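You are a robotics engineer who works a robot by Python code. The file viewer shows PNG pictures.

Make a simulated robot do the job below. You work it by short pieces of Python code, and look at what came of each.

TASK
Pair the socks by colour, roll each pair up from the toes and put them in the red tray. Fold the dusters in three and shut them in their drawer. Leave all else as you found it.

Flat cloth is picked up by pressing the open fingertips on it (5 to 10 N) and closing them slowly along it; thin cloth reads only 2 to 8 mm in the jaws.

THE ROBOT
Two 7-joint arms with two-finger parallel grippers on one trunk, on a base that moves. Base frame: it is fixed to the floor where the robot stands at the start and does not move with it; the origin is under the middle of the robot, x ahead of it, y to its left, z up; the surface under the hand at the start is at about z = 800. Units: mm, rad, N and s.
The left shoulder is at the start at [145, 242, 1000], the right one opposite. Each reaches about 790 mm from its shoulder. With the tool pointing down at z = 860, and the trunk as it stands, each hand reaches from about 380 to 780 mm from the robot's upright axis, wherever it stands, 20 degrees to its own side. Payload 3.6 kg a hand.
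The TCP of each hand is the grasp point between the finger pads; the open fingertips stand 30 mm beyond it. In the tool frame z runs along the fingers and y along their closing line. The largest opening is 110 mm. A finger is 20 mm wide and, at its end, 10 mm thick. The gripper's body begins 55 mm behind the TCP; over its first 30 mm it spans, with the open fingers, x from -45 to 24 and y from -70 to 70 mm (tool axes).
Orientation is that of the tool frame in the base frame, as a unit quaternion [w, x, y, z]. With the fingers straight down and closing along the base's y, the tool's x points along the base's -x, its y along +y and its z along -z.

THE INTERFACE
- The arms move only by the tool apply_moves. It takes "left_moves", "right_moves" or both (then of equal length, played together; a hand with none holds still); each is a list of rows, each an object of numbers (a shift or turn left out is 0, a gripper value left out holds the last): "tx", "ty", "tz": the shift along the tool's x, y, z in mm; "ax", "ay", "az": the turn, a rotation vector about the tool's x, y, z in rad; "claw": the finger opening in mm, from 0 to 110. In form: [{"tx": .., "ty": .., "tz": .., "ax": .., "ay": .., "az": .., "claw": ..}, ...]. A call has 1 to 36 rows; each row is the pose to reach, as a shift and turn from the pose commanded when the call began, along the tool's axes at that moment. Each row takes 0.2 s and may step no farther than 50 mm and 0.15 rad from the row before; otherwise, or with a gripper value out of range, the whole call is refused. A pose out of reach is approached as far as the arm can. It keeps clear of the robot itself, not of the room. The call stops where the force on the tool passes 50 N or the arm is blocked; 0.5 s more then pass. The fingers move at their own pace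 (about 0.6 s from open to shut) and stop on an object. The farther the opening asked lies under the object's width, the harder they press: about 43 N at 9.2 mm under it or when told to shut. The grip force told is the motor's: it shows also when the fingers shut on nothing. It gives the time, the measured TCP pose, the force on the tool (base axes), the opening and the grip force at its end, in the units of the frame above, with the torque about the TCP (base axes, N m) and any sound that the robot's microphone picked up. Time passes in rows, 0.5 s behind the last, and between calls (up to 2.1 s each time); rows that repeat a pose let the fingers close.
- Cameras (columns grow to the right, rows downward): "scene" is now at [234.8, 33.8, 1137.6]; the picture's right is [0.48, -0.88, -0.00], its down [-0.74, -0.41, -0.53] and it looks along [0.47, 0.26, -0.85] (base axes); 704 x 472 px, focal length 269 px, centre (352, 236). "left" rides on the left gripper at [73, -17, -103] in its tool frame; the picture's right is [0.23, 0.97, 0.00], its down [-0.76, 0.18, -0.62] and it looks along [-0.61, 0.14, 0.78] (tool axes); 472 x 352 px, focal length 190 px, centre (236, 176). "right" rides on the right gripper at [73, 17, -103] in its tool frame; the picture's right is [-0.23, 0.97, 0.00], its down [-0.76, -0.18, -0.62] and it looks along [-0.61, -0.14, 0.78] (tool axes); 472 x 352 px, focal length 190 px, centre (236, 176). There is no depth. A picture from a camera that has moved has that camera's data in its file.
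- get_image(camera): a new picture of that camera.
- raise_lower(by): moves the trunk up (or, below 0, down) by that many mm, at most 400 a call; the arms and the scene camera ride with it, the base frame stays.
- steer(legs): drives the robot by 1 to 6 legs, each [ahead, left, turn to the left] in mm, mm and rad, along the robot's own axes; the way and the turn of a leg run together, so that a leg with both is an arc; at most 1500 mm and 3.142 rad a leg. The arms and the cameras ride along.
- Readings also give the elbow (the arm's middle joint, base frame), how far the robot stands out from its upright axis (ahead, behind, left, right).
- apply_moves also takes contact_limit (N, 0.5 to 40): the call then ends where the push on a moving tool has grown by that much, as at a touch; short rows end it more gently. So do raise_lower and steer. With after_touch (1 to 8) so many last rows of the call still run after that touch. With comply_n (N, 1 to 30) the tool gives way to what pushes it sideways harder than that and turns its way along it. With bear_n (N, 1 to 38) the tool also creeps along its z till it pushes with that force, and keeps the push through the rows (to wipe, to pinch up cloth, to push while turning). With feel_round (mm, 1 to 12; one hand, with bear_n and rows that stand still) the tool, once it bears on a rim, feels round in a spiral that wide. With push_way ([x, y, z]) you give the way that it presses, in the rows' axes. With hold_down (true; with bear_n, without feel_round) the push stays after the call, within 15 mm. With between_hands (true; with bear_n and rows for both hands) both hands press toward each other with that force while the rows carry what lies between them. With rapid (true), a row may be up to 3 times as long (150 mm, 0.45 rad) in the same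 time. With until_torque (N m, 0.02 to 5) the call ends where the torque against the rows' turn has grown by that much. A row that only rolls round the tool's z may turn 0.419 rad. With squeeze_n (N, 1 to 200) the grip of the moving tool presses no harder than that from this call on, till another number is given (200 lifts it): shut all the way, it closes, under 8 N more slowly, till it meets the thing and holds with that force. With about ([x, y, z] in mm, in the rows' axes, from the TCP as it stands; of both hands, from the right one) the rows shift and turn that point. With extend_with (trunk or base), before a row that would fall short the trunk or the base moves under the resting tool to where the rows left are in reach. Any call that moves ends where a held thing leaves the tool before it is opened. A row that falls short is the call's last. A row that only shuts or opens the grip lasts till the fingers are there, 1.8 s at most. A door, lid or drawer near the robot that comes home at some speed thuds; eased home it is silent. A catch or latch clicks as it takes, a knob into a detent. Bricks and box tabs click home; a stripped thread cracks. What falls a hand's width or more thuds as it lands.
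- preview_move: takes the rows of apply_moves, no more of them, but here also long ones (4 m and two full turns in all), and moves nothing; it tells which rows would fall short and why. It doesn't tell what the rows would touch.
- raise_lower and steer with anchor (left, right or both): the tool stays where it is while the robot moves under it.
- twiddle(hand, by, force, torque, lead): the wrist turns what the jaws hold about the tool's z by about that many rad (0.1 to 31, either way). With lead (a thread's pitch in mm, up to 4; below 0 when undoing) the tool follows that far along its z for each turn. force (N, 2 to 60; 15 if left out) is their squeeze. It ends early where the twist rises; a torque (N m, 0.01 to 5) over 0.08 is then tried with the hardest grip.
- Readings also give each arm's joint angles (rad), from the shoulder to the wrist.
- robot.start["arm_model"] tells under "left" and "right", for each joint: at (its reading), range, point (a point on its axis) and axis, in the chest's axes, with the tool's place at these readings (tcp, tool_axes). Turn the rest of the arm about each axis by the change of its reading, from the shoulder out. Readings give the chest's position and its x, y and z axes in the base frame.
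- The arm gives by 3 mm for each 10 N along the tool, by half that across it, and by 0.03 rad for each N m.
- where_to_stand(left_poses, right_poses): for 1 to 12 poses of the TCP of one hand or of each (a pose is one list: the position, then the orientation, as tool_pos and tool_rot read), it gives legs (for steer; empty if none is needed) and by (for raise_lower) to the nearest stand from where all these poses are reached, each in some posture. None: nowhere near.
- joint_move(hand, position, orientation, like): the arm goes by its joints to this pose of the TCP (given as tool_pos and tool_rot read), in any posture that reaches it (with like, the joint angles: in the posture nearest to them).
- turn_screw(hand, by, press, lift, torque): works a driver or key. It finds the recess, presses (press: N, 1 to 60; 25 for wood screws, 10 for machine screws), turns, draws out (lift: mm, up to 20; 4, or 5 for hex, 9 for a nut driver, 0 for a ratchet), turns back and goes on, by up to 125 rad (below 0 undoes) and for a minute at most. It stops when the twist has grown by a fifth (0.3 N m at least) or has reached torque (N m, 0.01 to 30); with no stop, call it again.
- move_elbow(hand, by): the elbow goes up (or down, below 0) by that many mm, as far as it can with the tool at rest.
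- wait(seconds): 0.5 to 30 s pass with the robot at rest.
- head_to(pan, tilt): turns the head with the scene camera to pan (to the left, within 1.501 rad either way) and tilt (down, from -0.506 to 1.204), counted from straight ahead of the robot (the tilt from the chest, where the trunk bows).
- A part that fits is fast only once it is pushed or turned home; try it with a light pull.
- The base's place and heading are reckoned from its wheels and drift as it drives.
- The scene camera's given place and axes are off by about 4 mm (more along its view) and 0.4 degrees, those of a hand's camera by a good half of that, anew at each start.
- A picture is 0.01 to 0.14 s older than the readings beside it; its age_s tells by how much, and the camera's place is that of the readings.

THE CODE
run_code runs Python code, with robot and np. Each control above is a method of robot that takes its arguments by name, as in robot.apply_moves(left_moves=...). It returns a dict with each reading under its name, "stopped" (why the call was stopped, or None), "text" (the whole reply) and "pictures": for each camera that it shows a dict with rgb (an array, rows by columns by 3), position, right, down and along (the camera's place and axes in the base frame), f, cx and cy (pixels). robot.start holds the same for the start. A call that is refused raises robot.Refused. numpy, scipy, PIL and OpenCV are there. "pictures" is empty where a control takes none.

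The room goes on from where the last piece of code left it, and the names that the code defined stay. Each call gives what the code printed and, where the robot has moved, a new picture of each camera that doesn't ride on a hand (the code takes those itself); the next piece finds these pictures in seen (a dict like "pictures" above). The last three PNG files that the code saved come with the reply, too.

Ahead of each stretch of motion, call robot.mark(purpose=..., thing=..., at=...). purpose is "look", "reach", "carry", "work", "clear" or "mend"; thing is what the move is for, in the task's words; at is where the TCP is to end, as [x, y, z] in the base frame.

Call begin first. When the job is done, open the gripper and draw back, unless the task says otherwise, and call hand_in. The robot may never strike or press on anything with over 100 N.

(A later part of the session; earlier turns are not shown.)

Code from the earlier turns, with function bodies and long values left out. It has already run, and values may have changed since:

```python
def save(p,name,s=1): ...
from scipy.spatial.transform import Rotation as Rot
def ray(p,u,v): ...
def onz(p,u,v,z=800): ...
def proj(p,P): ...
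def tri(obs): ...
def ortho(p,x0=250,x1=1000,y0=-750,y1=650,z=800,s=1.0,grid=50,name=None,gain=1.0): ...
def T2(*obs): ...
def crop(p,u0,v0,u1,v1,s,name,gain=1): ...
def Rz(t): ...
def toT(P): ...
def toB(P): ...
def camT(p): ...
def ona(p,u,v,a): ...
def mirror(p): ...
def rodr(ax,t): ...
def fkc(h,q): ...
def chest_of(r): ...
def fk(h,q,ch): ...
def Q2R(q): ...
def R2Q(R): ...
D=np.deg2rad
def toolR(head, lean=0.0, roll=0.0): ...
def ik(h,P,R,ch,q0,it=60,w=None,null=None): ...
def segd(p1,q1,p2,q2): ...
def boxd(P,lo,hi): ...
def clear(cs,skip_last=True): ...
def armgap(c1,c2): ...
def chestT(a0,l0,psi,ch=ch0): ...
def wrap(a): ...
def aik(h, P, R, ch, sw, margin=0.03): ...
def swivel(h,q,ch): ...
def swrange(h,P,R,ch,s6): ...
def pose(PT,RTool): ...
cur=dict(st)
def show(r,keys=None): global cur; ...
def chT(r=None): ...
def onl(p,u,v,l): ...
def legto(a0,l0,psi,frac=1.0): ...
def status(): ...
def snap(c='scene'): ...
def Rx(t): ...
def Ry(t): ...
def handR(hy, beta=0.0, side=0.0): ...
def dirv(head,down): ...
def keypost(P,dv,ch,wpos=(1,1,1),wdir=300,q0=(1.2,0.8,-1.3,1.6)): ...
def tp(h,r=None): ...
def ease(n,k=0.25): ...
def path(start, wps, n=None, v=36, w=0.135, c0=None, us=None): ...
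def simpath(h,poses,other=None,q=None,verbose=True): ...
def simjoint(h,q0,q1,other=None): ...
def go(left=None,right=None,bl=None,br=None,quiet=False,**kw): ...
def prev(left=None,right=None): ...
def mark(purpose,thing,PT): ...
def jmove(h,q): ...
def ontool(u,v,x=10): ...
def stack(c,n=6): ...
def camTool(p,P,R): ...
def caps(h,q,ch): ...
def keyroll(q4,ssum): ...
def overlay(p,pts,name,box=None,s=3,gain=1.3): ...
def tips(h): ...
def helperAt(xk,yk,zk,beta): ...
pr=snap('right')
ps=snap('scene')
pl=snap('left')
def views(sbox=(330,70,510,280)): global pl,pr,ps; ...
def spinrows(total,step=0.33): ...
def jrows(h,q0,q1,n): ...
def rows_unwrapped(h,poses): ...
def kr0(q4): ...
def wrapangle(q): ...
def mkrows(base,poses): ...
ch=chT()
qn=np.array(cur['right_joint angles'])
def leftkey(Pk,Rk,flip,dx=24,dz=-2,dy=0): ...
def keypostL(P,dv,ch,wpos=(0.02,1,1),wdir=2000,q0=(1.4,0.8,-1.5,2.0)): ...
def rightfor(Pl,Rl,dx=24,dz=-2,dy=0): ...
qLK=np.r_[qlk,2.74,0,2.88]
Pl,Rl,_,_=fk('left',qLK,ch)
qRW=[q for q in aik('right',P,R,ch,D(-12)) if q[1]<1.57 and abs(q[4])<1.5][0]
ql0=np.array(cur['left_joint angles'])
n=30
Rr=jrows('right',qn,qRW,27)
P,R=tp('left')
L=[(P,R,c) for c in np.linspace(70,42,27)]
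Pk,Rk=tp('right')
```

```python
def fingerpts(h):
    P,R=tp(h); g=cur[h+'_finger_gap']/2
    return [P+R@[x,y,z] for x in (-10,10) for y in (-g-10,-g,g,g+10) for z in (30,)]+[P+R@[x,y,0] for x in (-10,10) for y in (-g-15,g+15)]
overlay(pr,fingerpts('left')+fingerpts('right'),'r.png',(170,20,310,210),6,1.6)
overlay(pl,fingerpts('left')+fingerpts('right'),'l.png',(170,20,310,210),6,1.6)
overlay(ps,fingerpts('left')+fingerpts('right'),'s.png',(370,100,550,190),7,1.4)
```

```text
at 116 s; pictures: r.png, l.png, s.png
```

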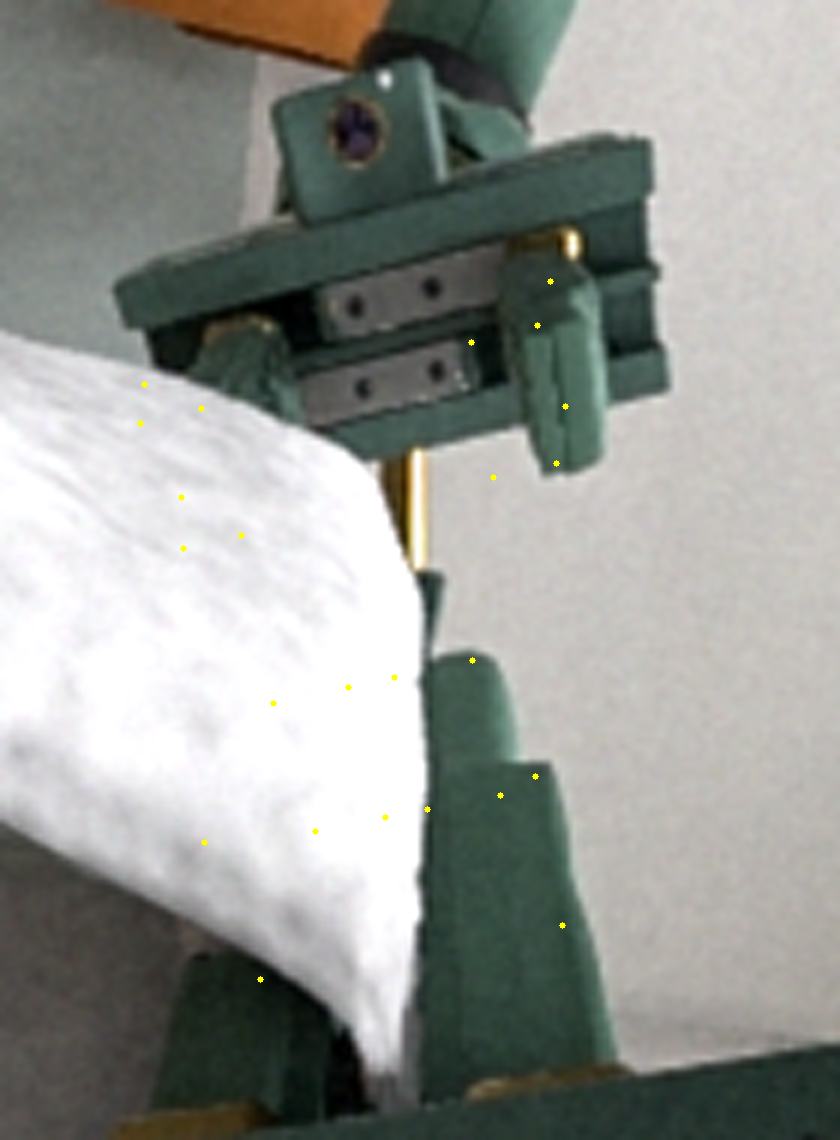

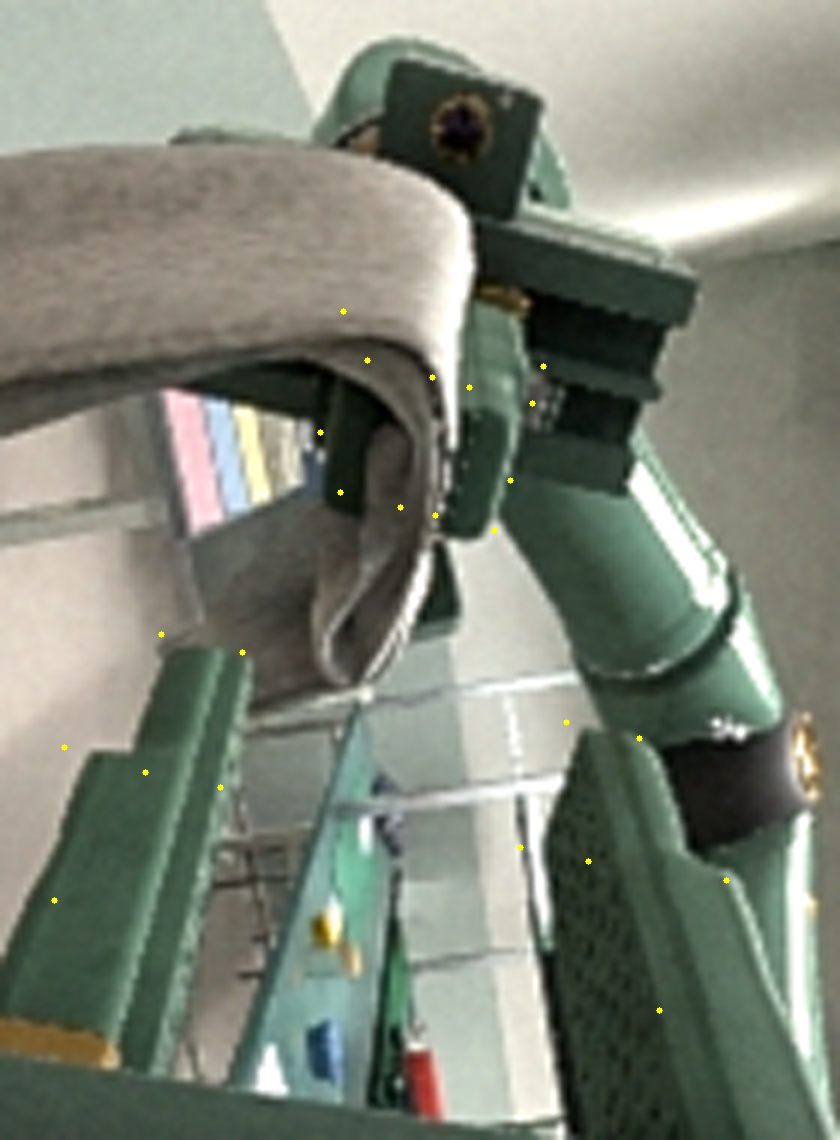

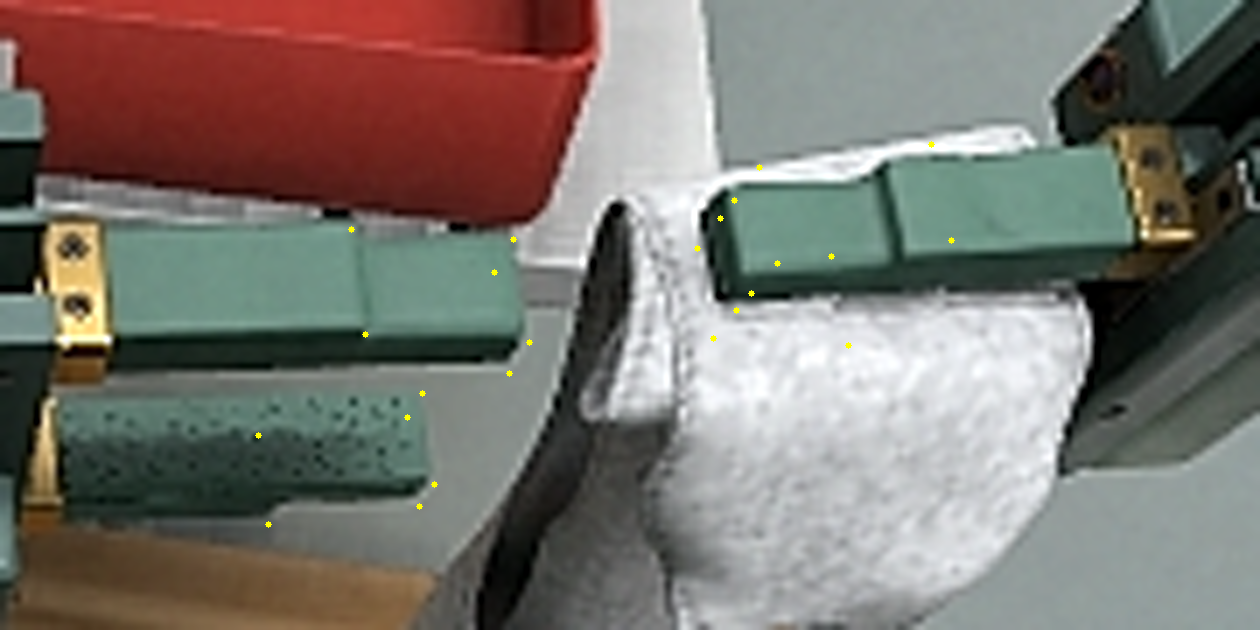

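```python
Pl,Rl=tp('left')
Pa,Ra=rightfor(Pl,Rl,dx=27,dz=85,dy=-9); Pb,Rb=rightfor(Pl,Rl,dx=25.5,dz=19,dy=-6)
Rr=path(tp('right'),[(Pa,Ra,None),(Pb,Rb,None)],v=14)
if 'every row' in prev(None,Rr):
    mark('carry','grey socks',Pb)
    go(None,Rr,contact_limit=6)
    views((340,60,540,290))
```

```text
preview: every row is in reach
t 120.8 stopped: None
left T [ 572.8  -52.6 1204.3] F [-0.1 -0.7 -0.1] gap 42.2 grip 0.1 q [ 1.31  0.81 -1.48  2.13  2.79  0.    2.83] elb [ 422.  402. 1213.]
right T [ 598.3  -63.9 1219.7] F [-1.3  0.3 -2. ] gap 5.9 grip 12.1 q [ 1.83  0.62 -2.06  1.62  0.12  1.12  1.98] elb [ 466. -447. 1323.]
["right joints allow a turn about the tool's z of: [1.396, -5.76]"]
at 122 s; pictures: scene, r.png, s.png, l.png
```

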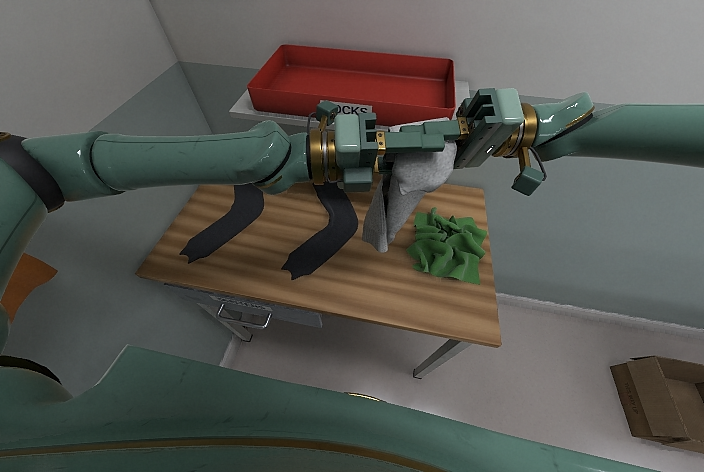

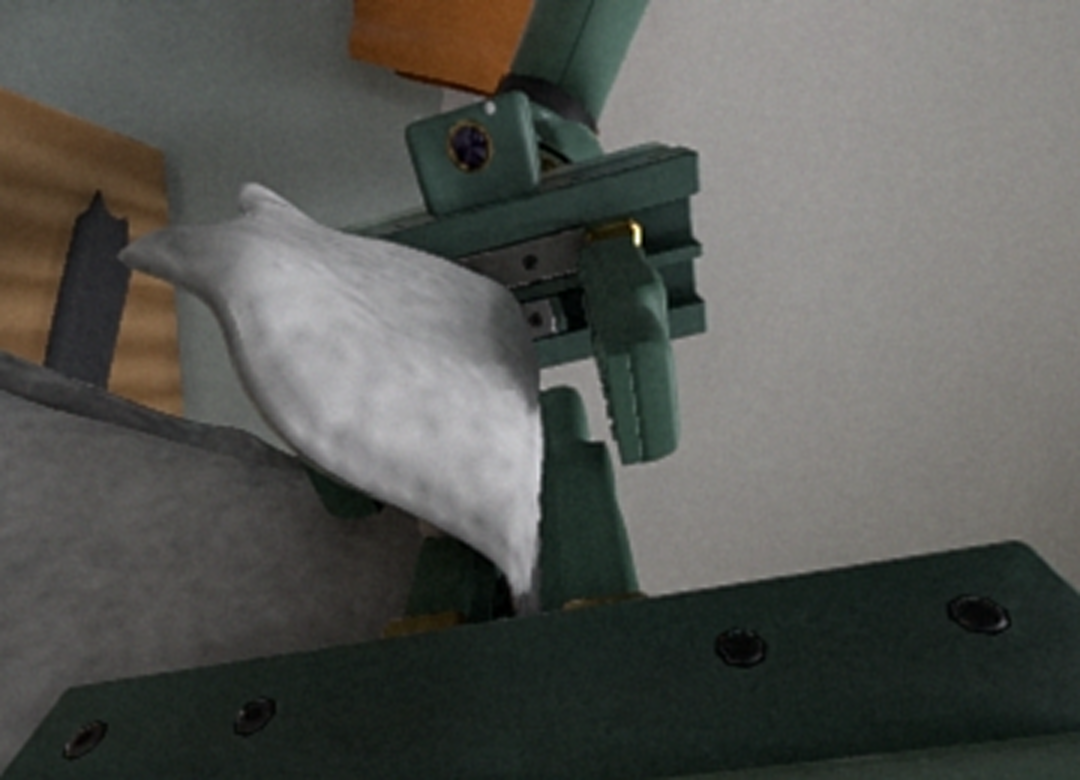

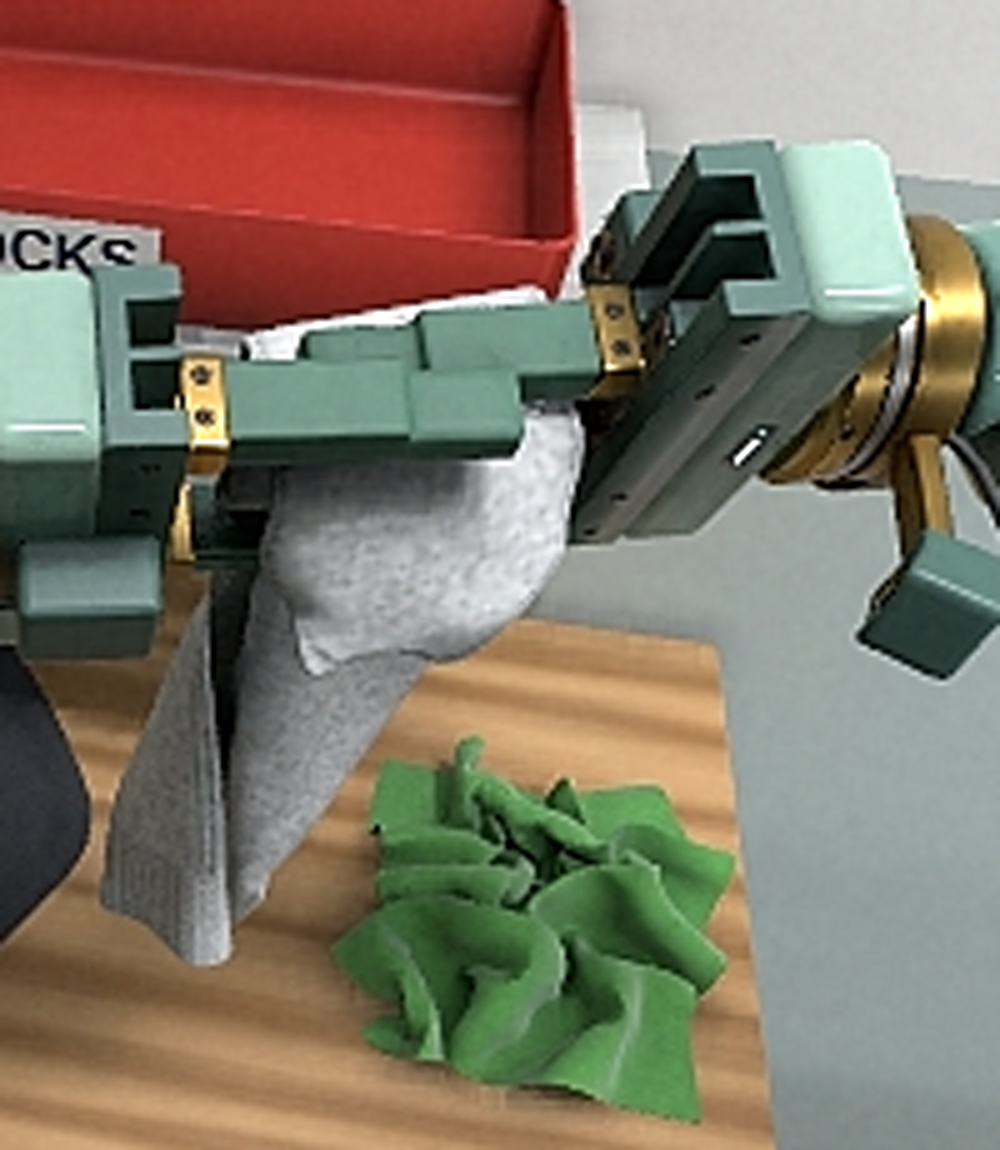

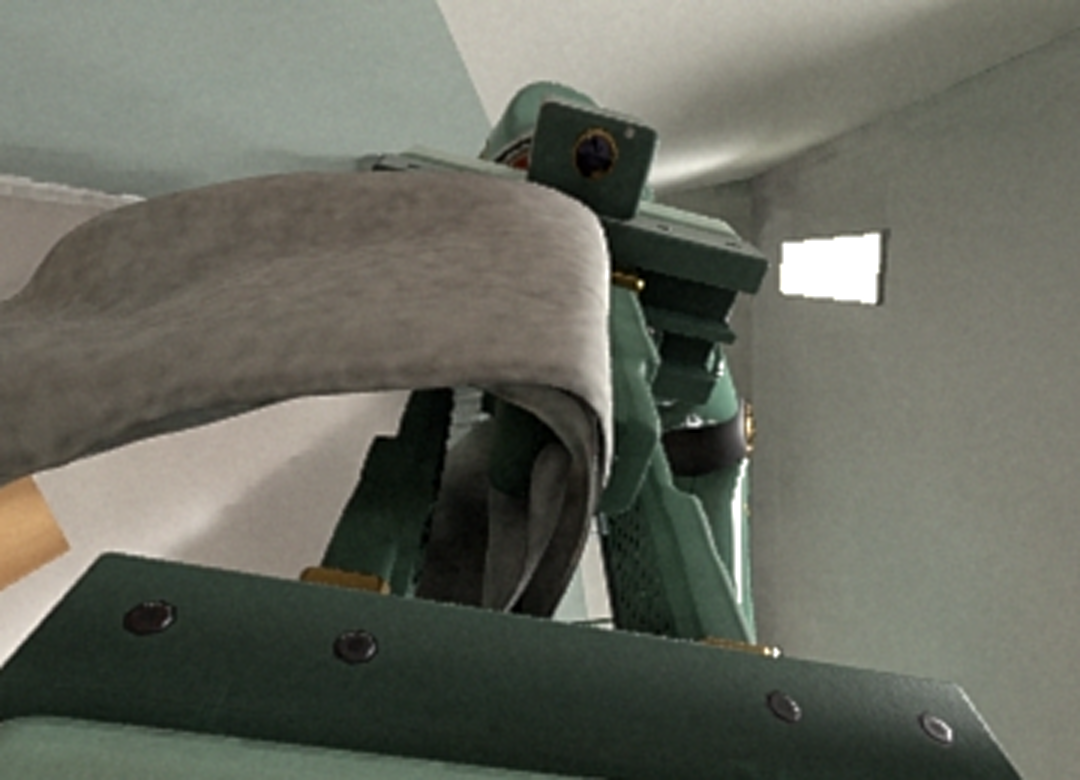

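```python
mark('work','grey socks',Pl)
r=robot.apply_moves(left_moves=[dict(claw=2),dict(claw=2)],right_moves=[dict(ty=-2),dict(ty=-3)],squeeze_n=12); show(r)
views((340,60,540,290))
```

```text
t 123.6 stopped: None
left T [ 572.   -52.4 1203.5] F [-0.2 -0.7 -0.1] gap 18.2 grip 0.1 q [ 1.31  0.81 -1.48  2.14  2.79  0.    2.82] elb [ 422.  402. 1212.]
right T [ 599.6  -64.3 1216.9] F [-1.1  0.4 -1.7] gap 5.9 grip 12.7 q [ 1.83  0.62 -2.06  1.62  0.12  1.12  1.98] elb [ 466. -447. 1322.]
["left joints allow a turn about the tool's z of: [6.283, -0.175]", "right joints allow a turn about the tool's z of: [1.396, -5.76]"]
at 125 s; pictures: scene, r.png, s.png, l.png
```

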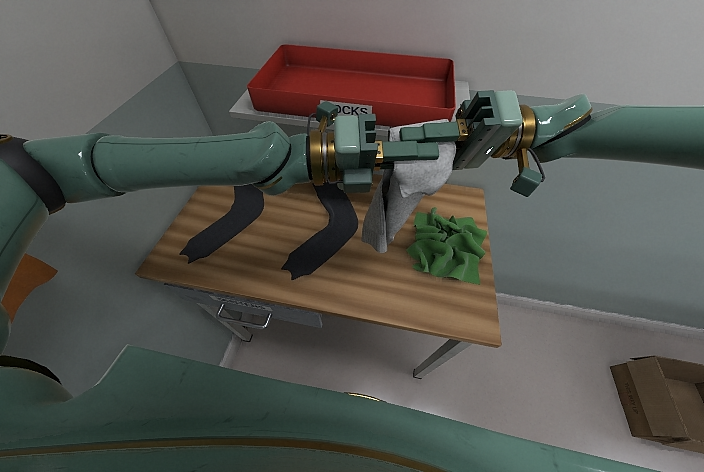

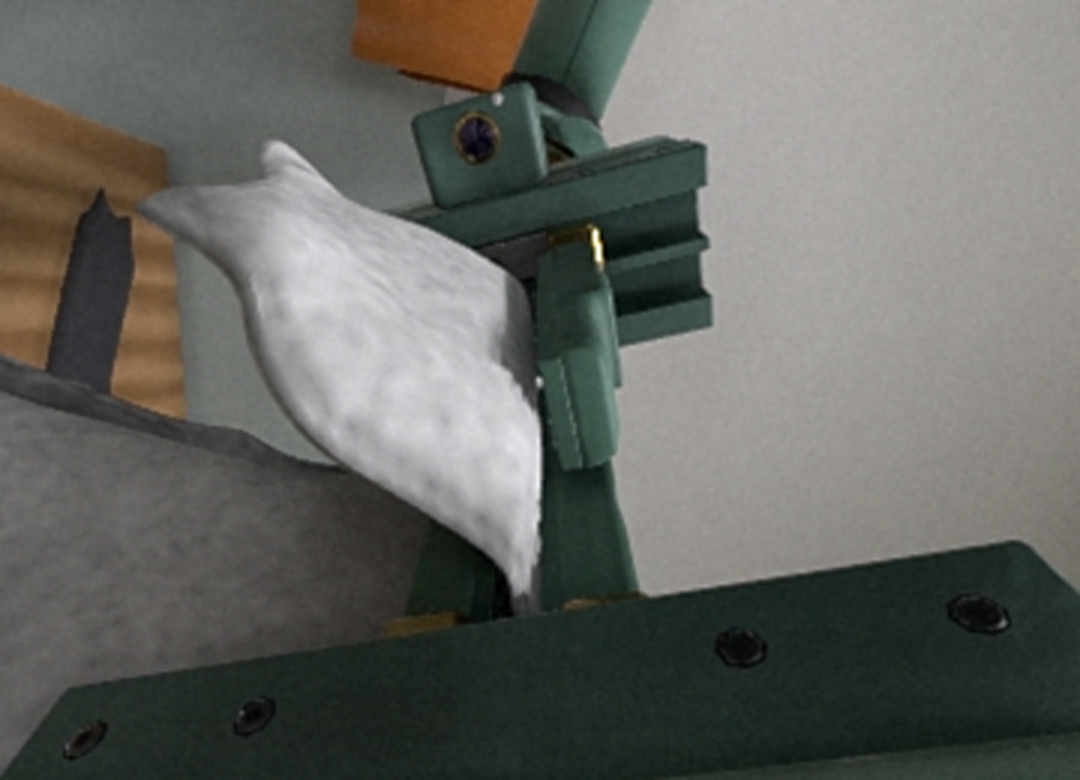

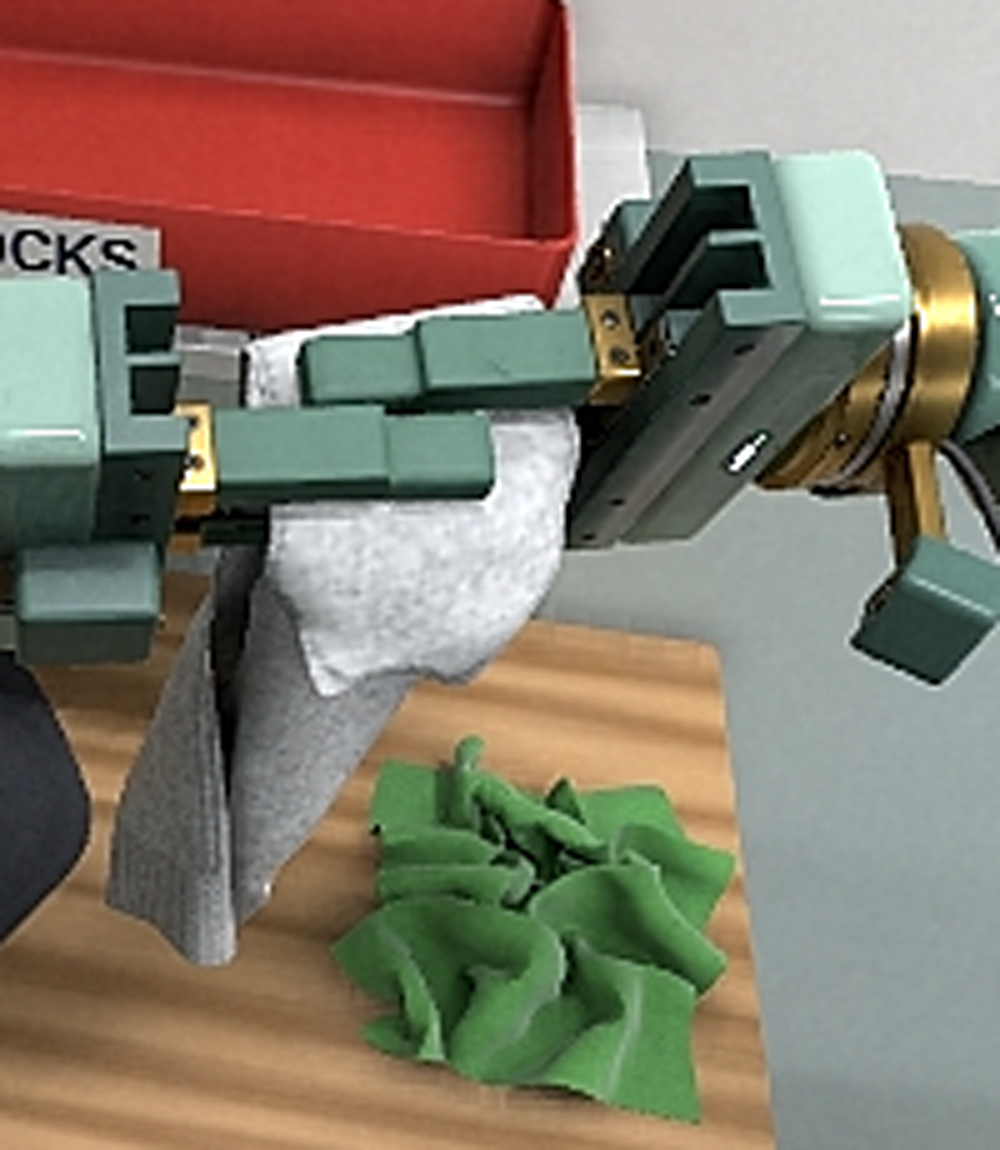

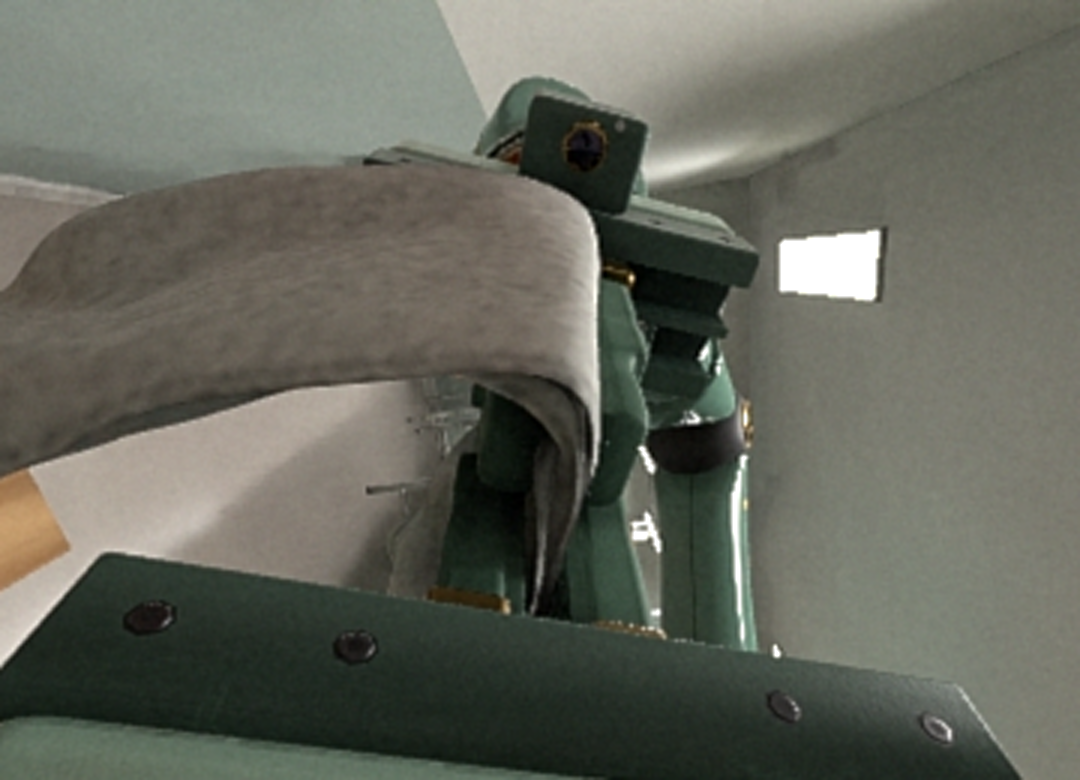

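```python
r=robot.wait(seconds=0.5); show(r)
def rhelp(Pc,ax,up,fw,back,beta,side=0.0):
    # right hand across the axis ax (pointing right, away from the key); Pc on the axis; TCP 'back' behind Pc along the fingers
    f=np.cross([0,0,1.],ax); f/=np.linalg.norm(f); u=np.cross(ax,f)
    z=-u*np.cos(beta)+f*np.sin(beta); R=np.c_[ax,np.cross(z,ax),z]@Ry(side)
    return Pc+u*up+f*fw-back*R[:,2],R
Pl,Rl=tp('left'); P,R=tp('right')
Pw,Rw=rhelp(Pl+Rl[:,2]*150,Rl[:,2],30,0,0,D(15)); print(Pw.round(),Rw.round(2))
Rr=[(P,R,20),(P-3*R[:,1],R,20)]+path((P-3*R[:,1],R),[(P-75*R[:,2]-6*R[:,1],R,22),(P-105*R[:,2],R@Rot.from_rotvec(0.15*Rot.from_matrix(R.T@Rw).as_rotvec()).as_matrix(),35),(Pw,Rw,90)],c0=20,v=22)
simpath('right',Rr)
t=prev(None,Rr)
if 3<cur['left_finger_gap']<10 and 'every row' in t:
    mark('clear','grey socks',Pw)
    go(None,Rr); status()
    views((340,60,540,290))
```

```text
t 125.7 stopped: None
left T [ 572.6  -52.3 1203.4] F [-2.1  0.1  2.1] gap 6.2 grip 13.3 q [ 1.3   0.81 -1.47  2.13  2.79 -0.    2.82] elb [ 421.  402. 1210.]
right T [ 600.   -64.5 1216.5] F [ 0.6  0.5 -3.7] gap 5.9 grip 12.3 q [ 1.82  0.62 -2.06  1.61  0.12  1.12  1.97] elb [ 467. -447. 1321.]
[ 611. -197. 1234.] [[ 0.26 -0.93  0.25]
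 [-0.97 -0.25  0.07]
 [ 0.   -0.26 -0.97]]
sim right 25 rows err 0.0 gap -2 {'shelf': 68, 'tray': 90} qend [ 2.62  0.46 -2.41  1.91 -1.28  1.12  1.99]
preview: every row is in reach
t 131.3 stopped: None
left T [ 573.   -52.  1203.3] F [ 0.  -0.4  0.1] gap 6.2 grip 14.2 q [ 1.31  0.81 -1.47  2.13  2.79 -0.    2.82] elb [ 422.  402. 1211.]
right T [ 610.6 -196.7 1233. ] F [ 0.  -0.1 -0.5] gap 89.0 grip 0.1 q [ 2.5   0.57 -2.22  1.91 -1.48  1.3   2.03] elb [ 393. -435. 1482.]
["right joints allow a turn about the tool's z of: [1.047, -4.887]"]
left swivel -7 {'shelf': 135, 'tray': 135, 'brL': 306, 'brR': 289, 'wallL': 136, 'wallB': 349, 'table': 325, 'towel': 51}
right swivel 35 {'shelf': 147, 'tray': 160, 'brL': 527, 'brR': 255, 'wallL': 740, 'wallB': 324, 'table': 471, 'towel': 670}
gap 102 base [147. -44.   0.] -0.001
at 132 s; pictures: scene, r.png, s.png, l.png
```

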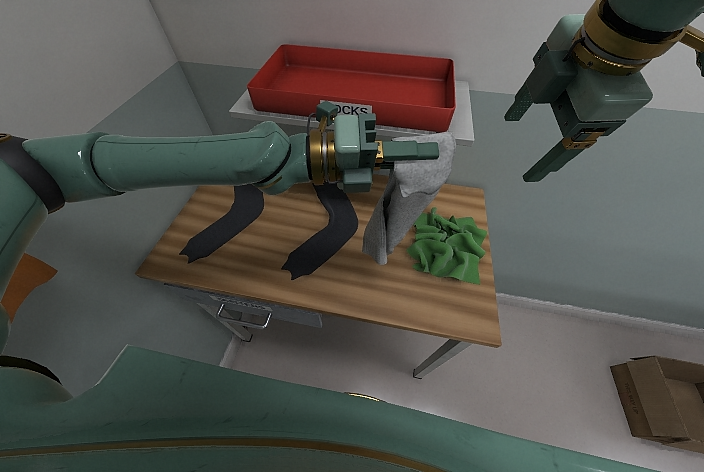

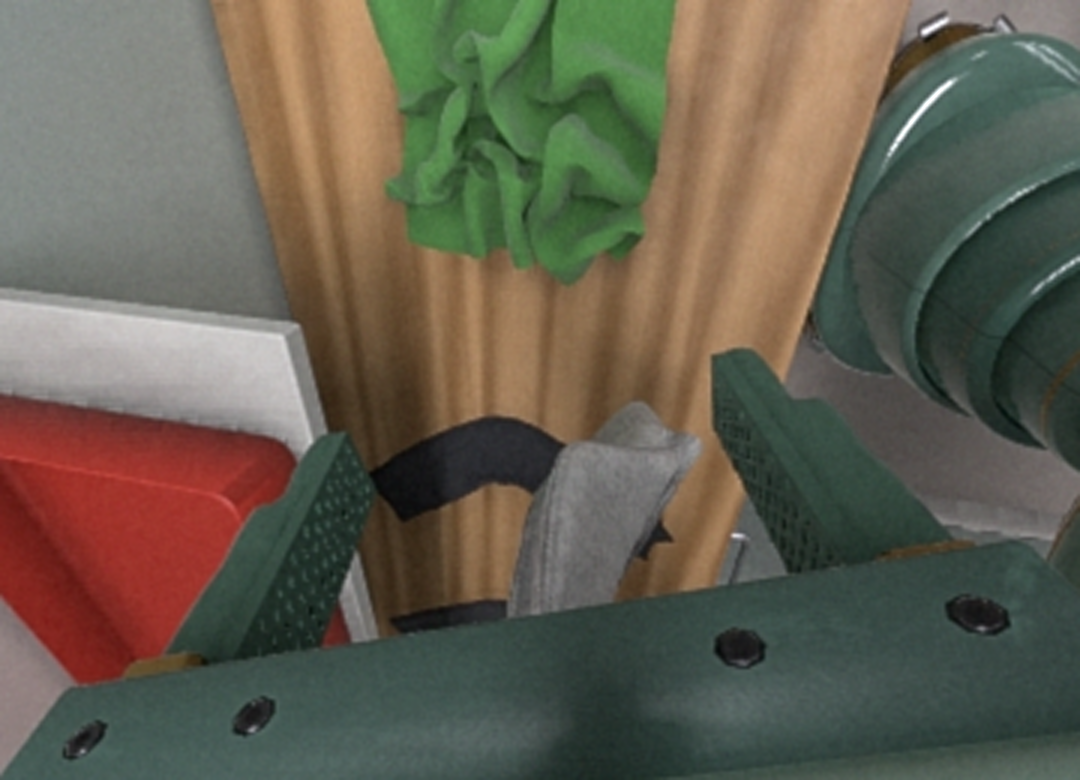

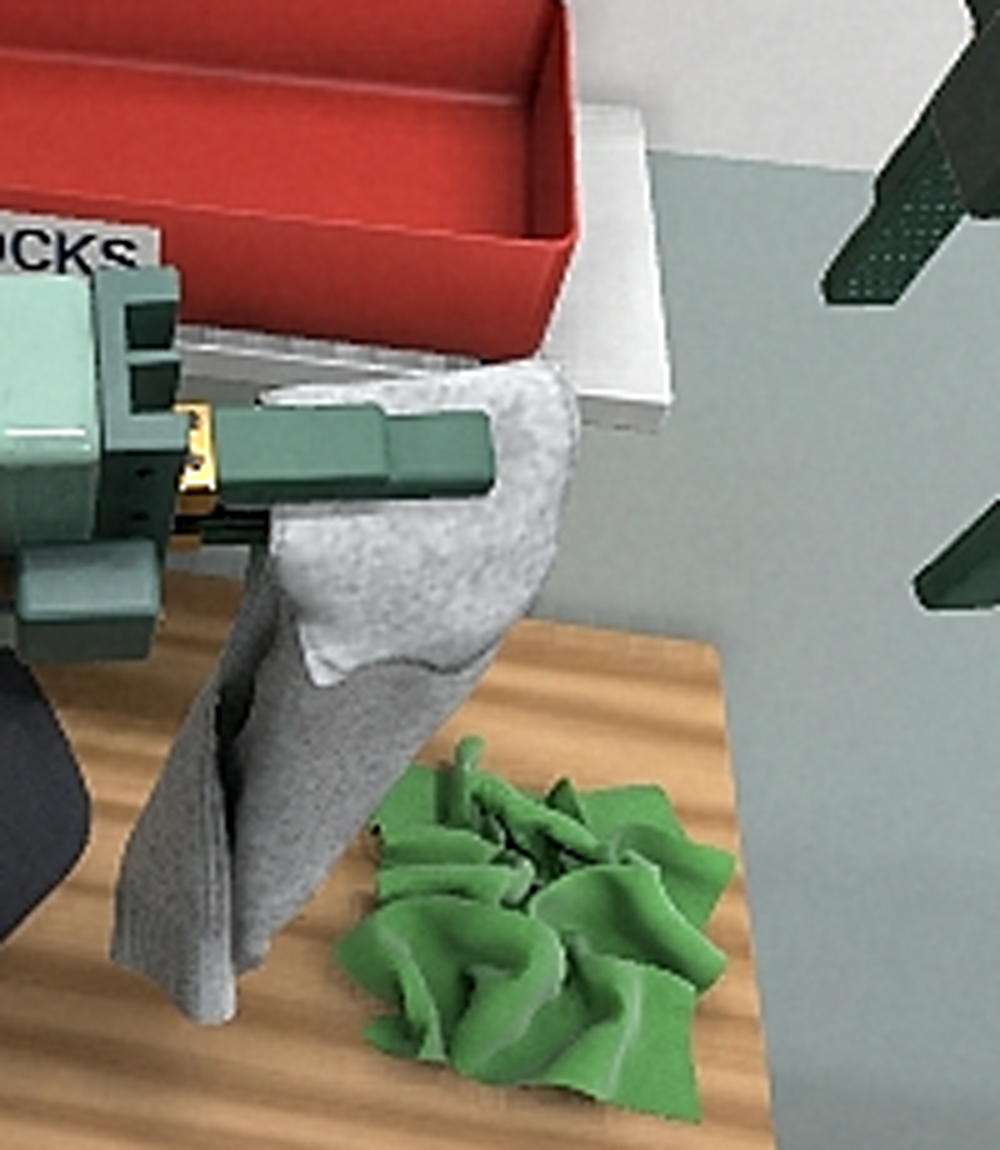

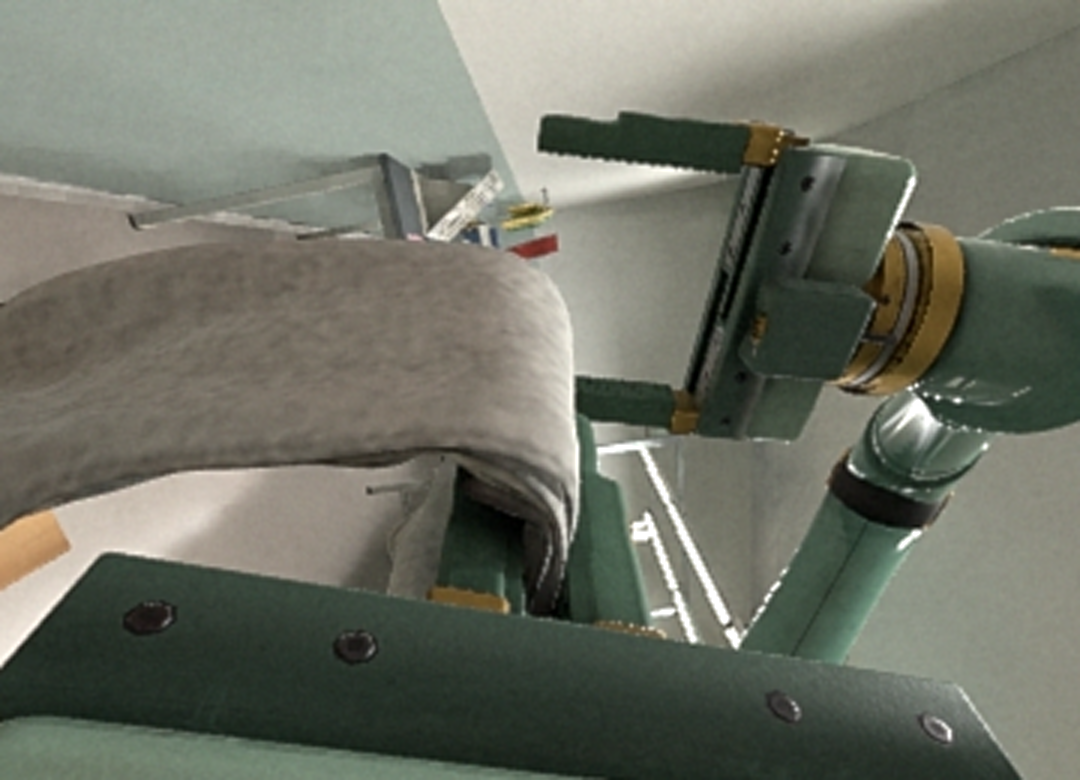

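```python
rows=spinrows(5.2)
t=robot.preview_move(left_moves=rows)['text']; print(t)
if 'every row' in t:
    mark('work','grey socks',Pl)
    r=robot.apply_moves(left_moves=rows); show(r)
    views((340,60,540,290))
```

```text
every row is in reach
t 136.2 stopped: None
left T [ 573.   -51.7 1203.5] F [-0.7 -0.3  0.1] gap 6.1 grip 13.0 q [ 1.31  0.81 -1.47  2.13 -0.05  0.    0.47] elb [ 421.  403. 1212.]
right T [ 610.6 -197.1 1233.1] F [ 0.2  0.3 -0.5] gap 89.0 grip 0.1 q [ 2.5   0.57 -2.22  1.91 -1.49  1.29  2.04] elb [ 393. -436. 1482.]
["left joints allow a turn about the tool's z of: [6.283, -5.411]"]
at 138 s; pictures: scene, r.png, s.png, l.png
```

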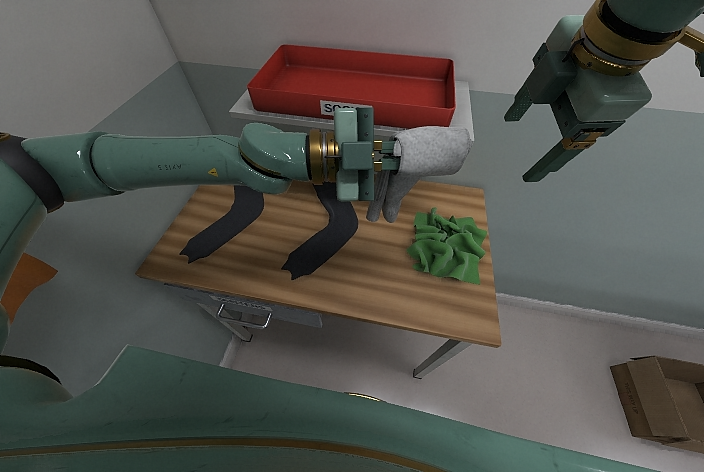

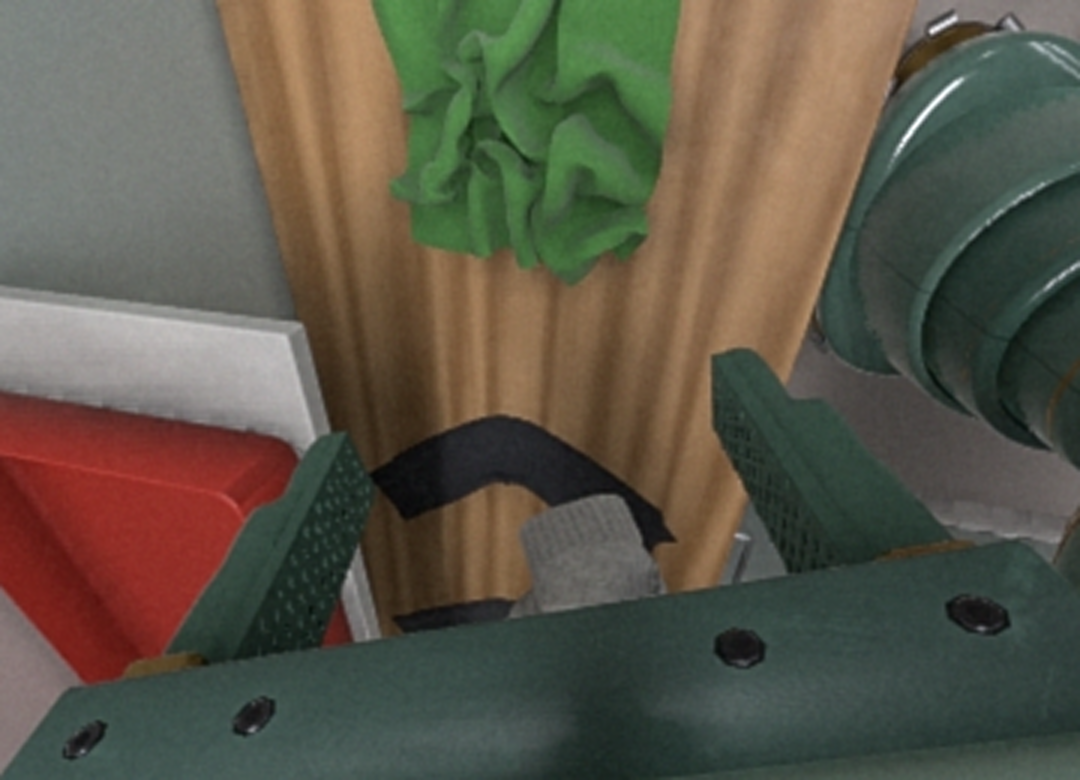

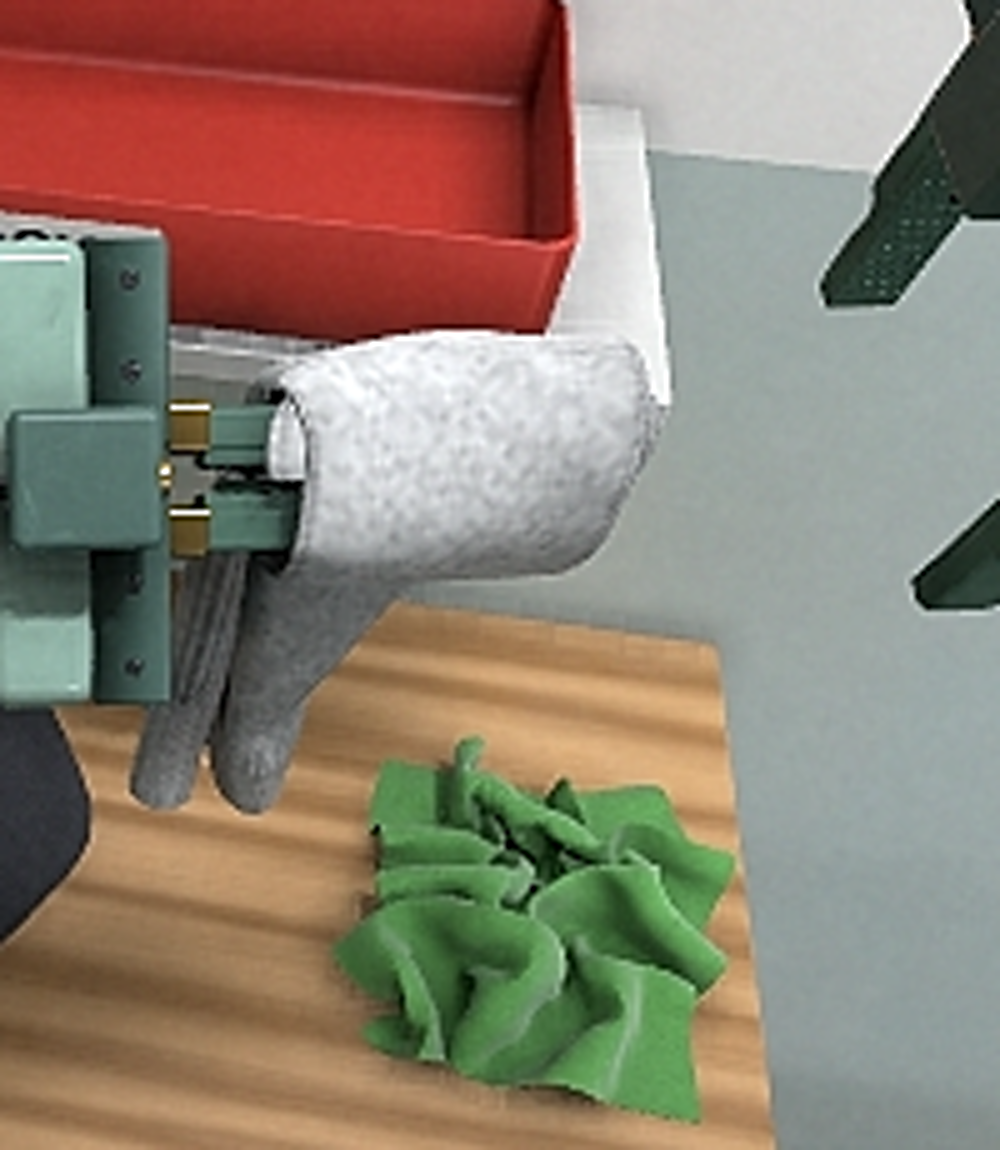

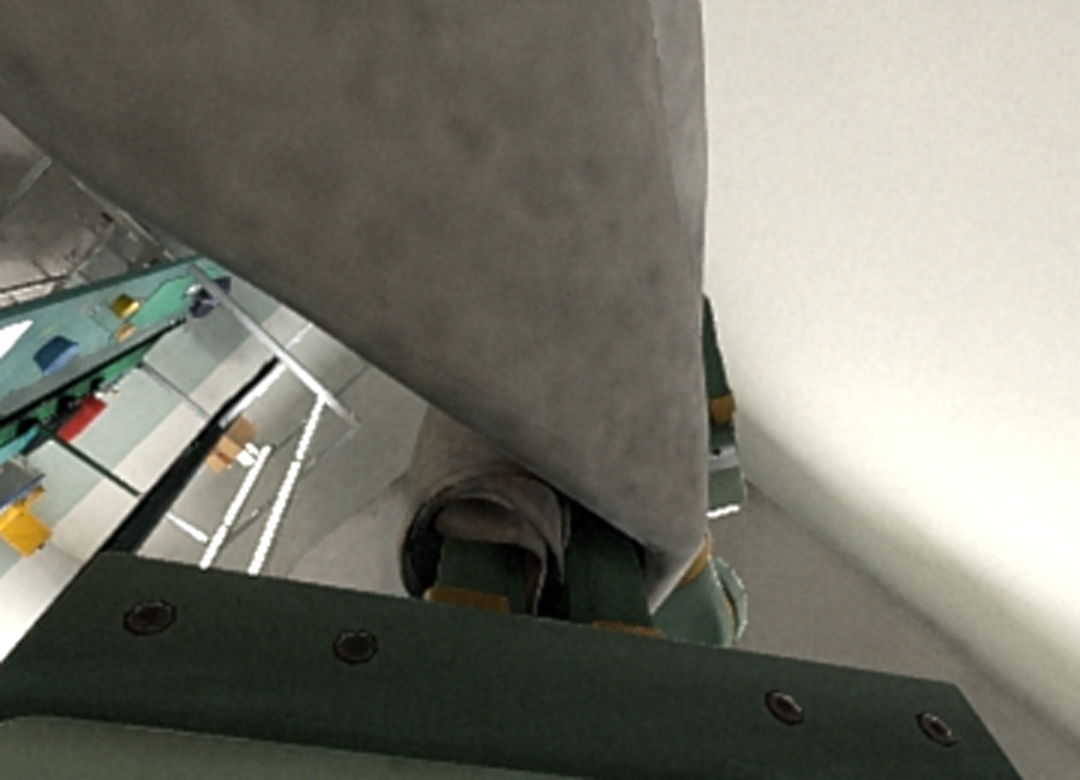

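```python
qn=np.array(cur['left_joint angles'])
qt=keypostL(np.array([575,-45,1125.]),dirv(D(-75),D(28)),chT(),q0=qn[:4])
qT=np.r_[qt,qn[4]-0.15,0,qn[6]-0.15]; print(qT.round(2))
simjoint('left',qn,qT)
L=jrows('left',qn,qT,9); print(max(Rot.from_matrix(L[i][1].T@L[i+1][1]).magnitude() for i in range(8)))
P,R,_=L[-1]
L=L+[(P,R@Rz(s*2.3),None) for s in np.arange(1,18)/17]
if 'every row' in prev(L):
    mark('work','grey socks',P)
    go(L); status()
    views((340,90,540,290))
```

```text
[ 1.94  0.61 -2.18  2.01 -0.2   0.    0.32]
0.0 [ 572.  -51. 1204.] [ 0.26 -0.97 -0.  ] gap 103 {'towel': 50}
0.12 [ 570.  -60. 1194.] [ 0.23 -0.97 -0.05] gap 97 {'towel': 56}
0.25 [ 569.  -67. 1184.] [ 0.21 -0.97 -0.11] gap 94 {'towel': 62}
0.38 [ 569.  -71. 1174.] [ 0.2  -0.97 -0.16] gap 94 {'towel': 69}
0.5 [ 571.  -72. 1163.] [ 0.19 -0.96 -0.22] gap 98 {'shelf': 114, 'towel': 78}
0.62 [ 574.  -70. 1152.] [ 0.19 -0.94 -0.29] gap 104 {'shelf': 107, 'towel': 89}
0.75 [ 580.  -65. 1142.] [ 0.19 -0.92 -0.35] gap 113 {'shelf': 100, 'towel': 102}
0.88 [ 588.  -56. 1133.] [ 0.21 -0.89 -0.41] gap 125 {'shelf': 93, 'tray': 114, 'towel': 116}
1.0 [ 598.  -45. 1125.] [ 0.23 -0.85 -0.47] gap 139 {'shelf': 86, 'tray': 105}
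0.10325500933617497
preview: every row is in reach
t 143.4 stopped: None
left T [ 597.5  -45.9 1125.4] F [ 0.2 -0.   0.1] gap 5.9 grip 12.7 q [ 1.96  0.59 -2.21  2.01 -1.32 -0.04 -0.83] elb [ 461.  351. 1356.]
right T [ 610.6 -196.9 1233.1] F [ 0.3  0.7 -0.2] gap 89.0 grip 0.1 q [ 2.5   0.57 -2.22  1.91 -1.49  1.29  2.04] elb [ 393. -436. 1482.]
["left joints allow a turn about the tool's z of: [2.618, -6.283]"]
left swivel 28 {'shelf': 113, 'tray': 122, 'brL': 306, 'brR': 252, 'wallL': 186, 'wallB': 341, 'table': 306, 'towel': 138}
right swivel 35 {'shelf': 147, 'tray': 160, 'brL': 527, 'brR': 254, 'wallL': 741, 'wallB': 325, 'table': 471, 'towel': 671}
gap 138 base [147. -44.   0.] -0.001
at 144 s; pictures: scene, r.png, s.png, l.png
```

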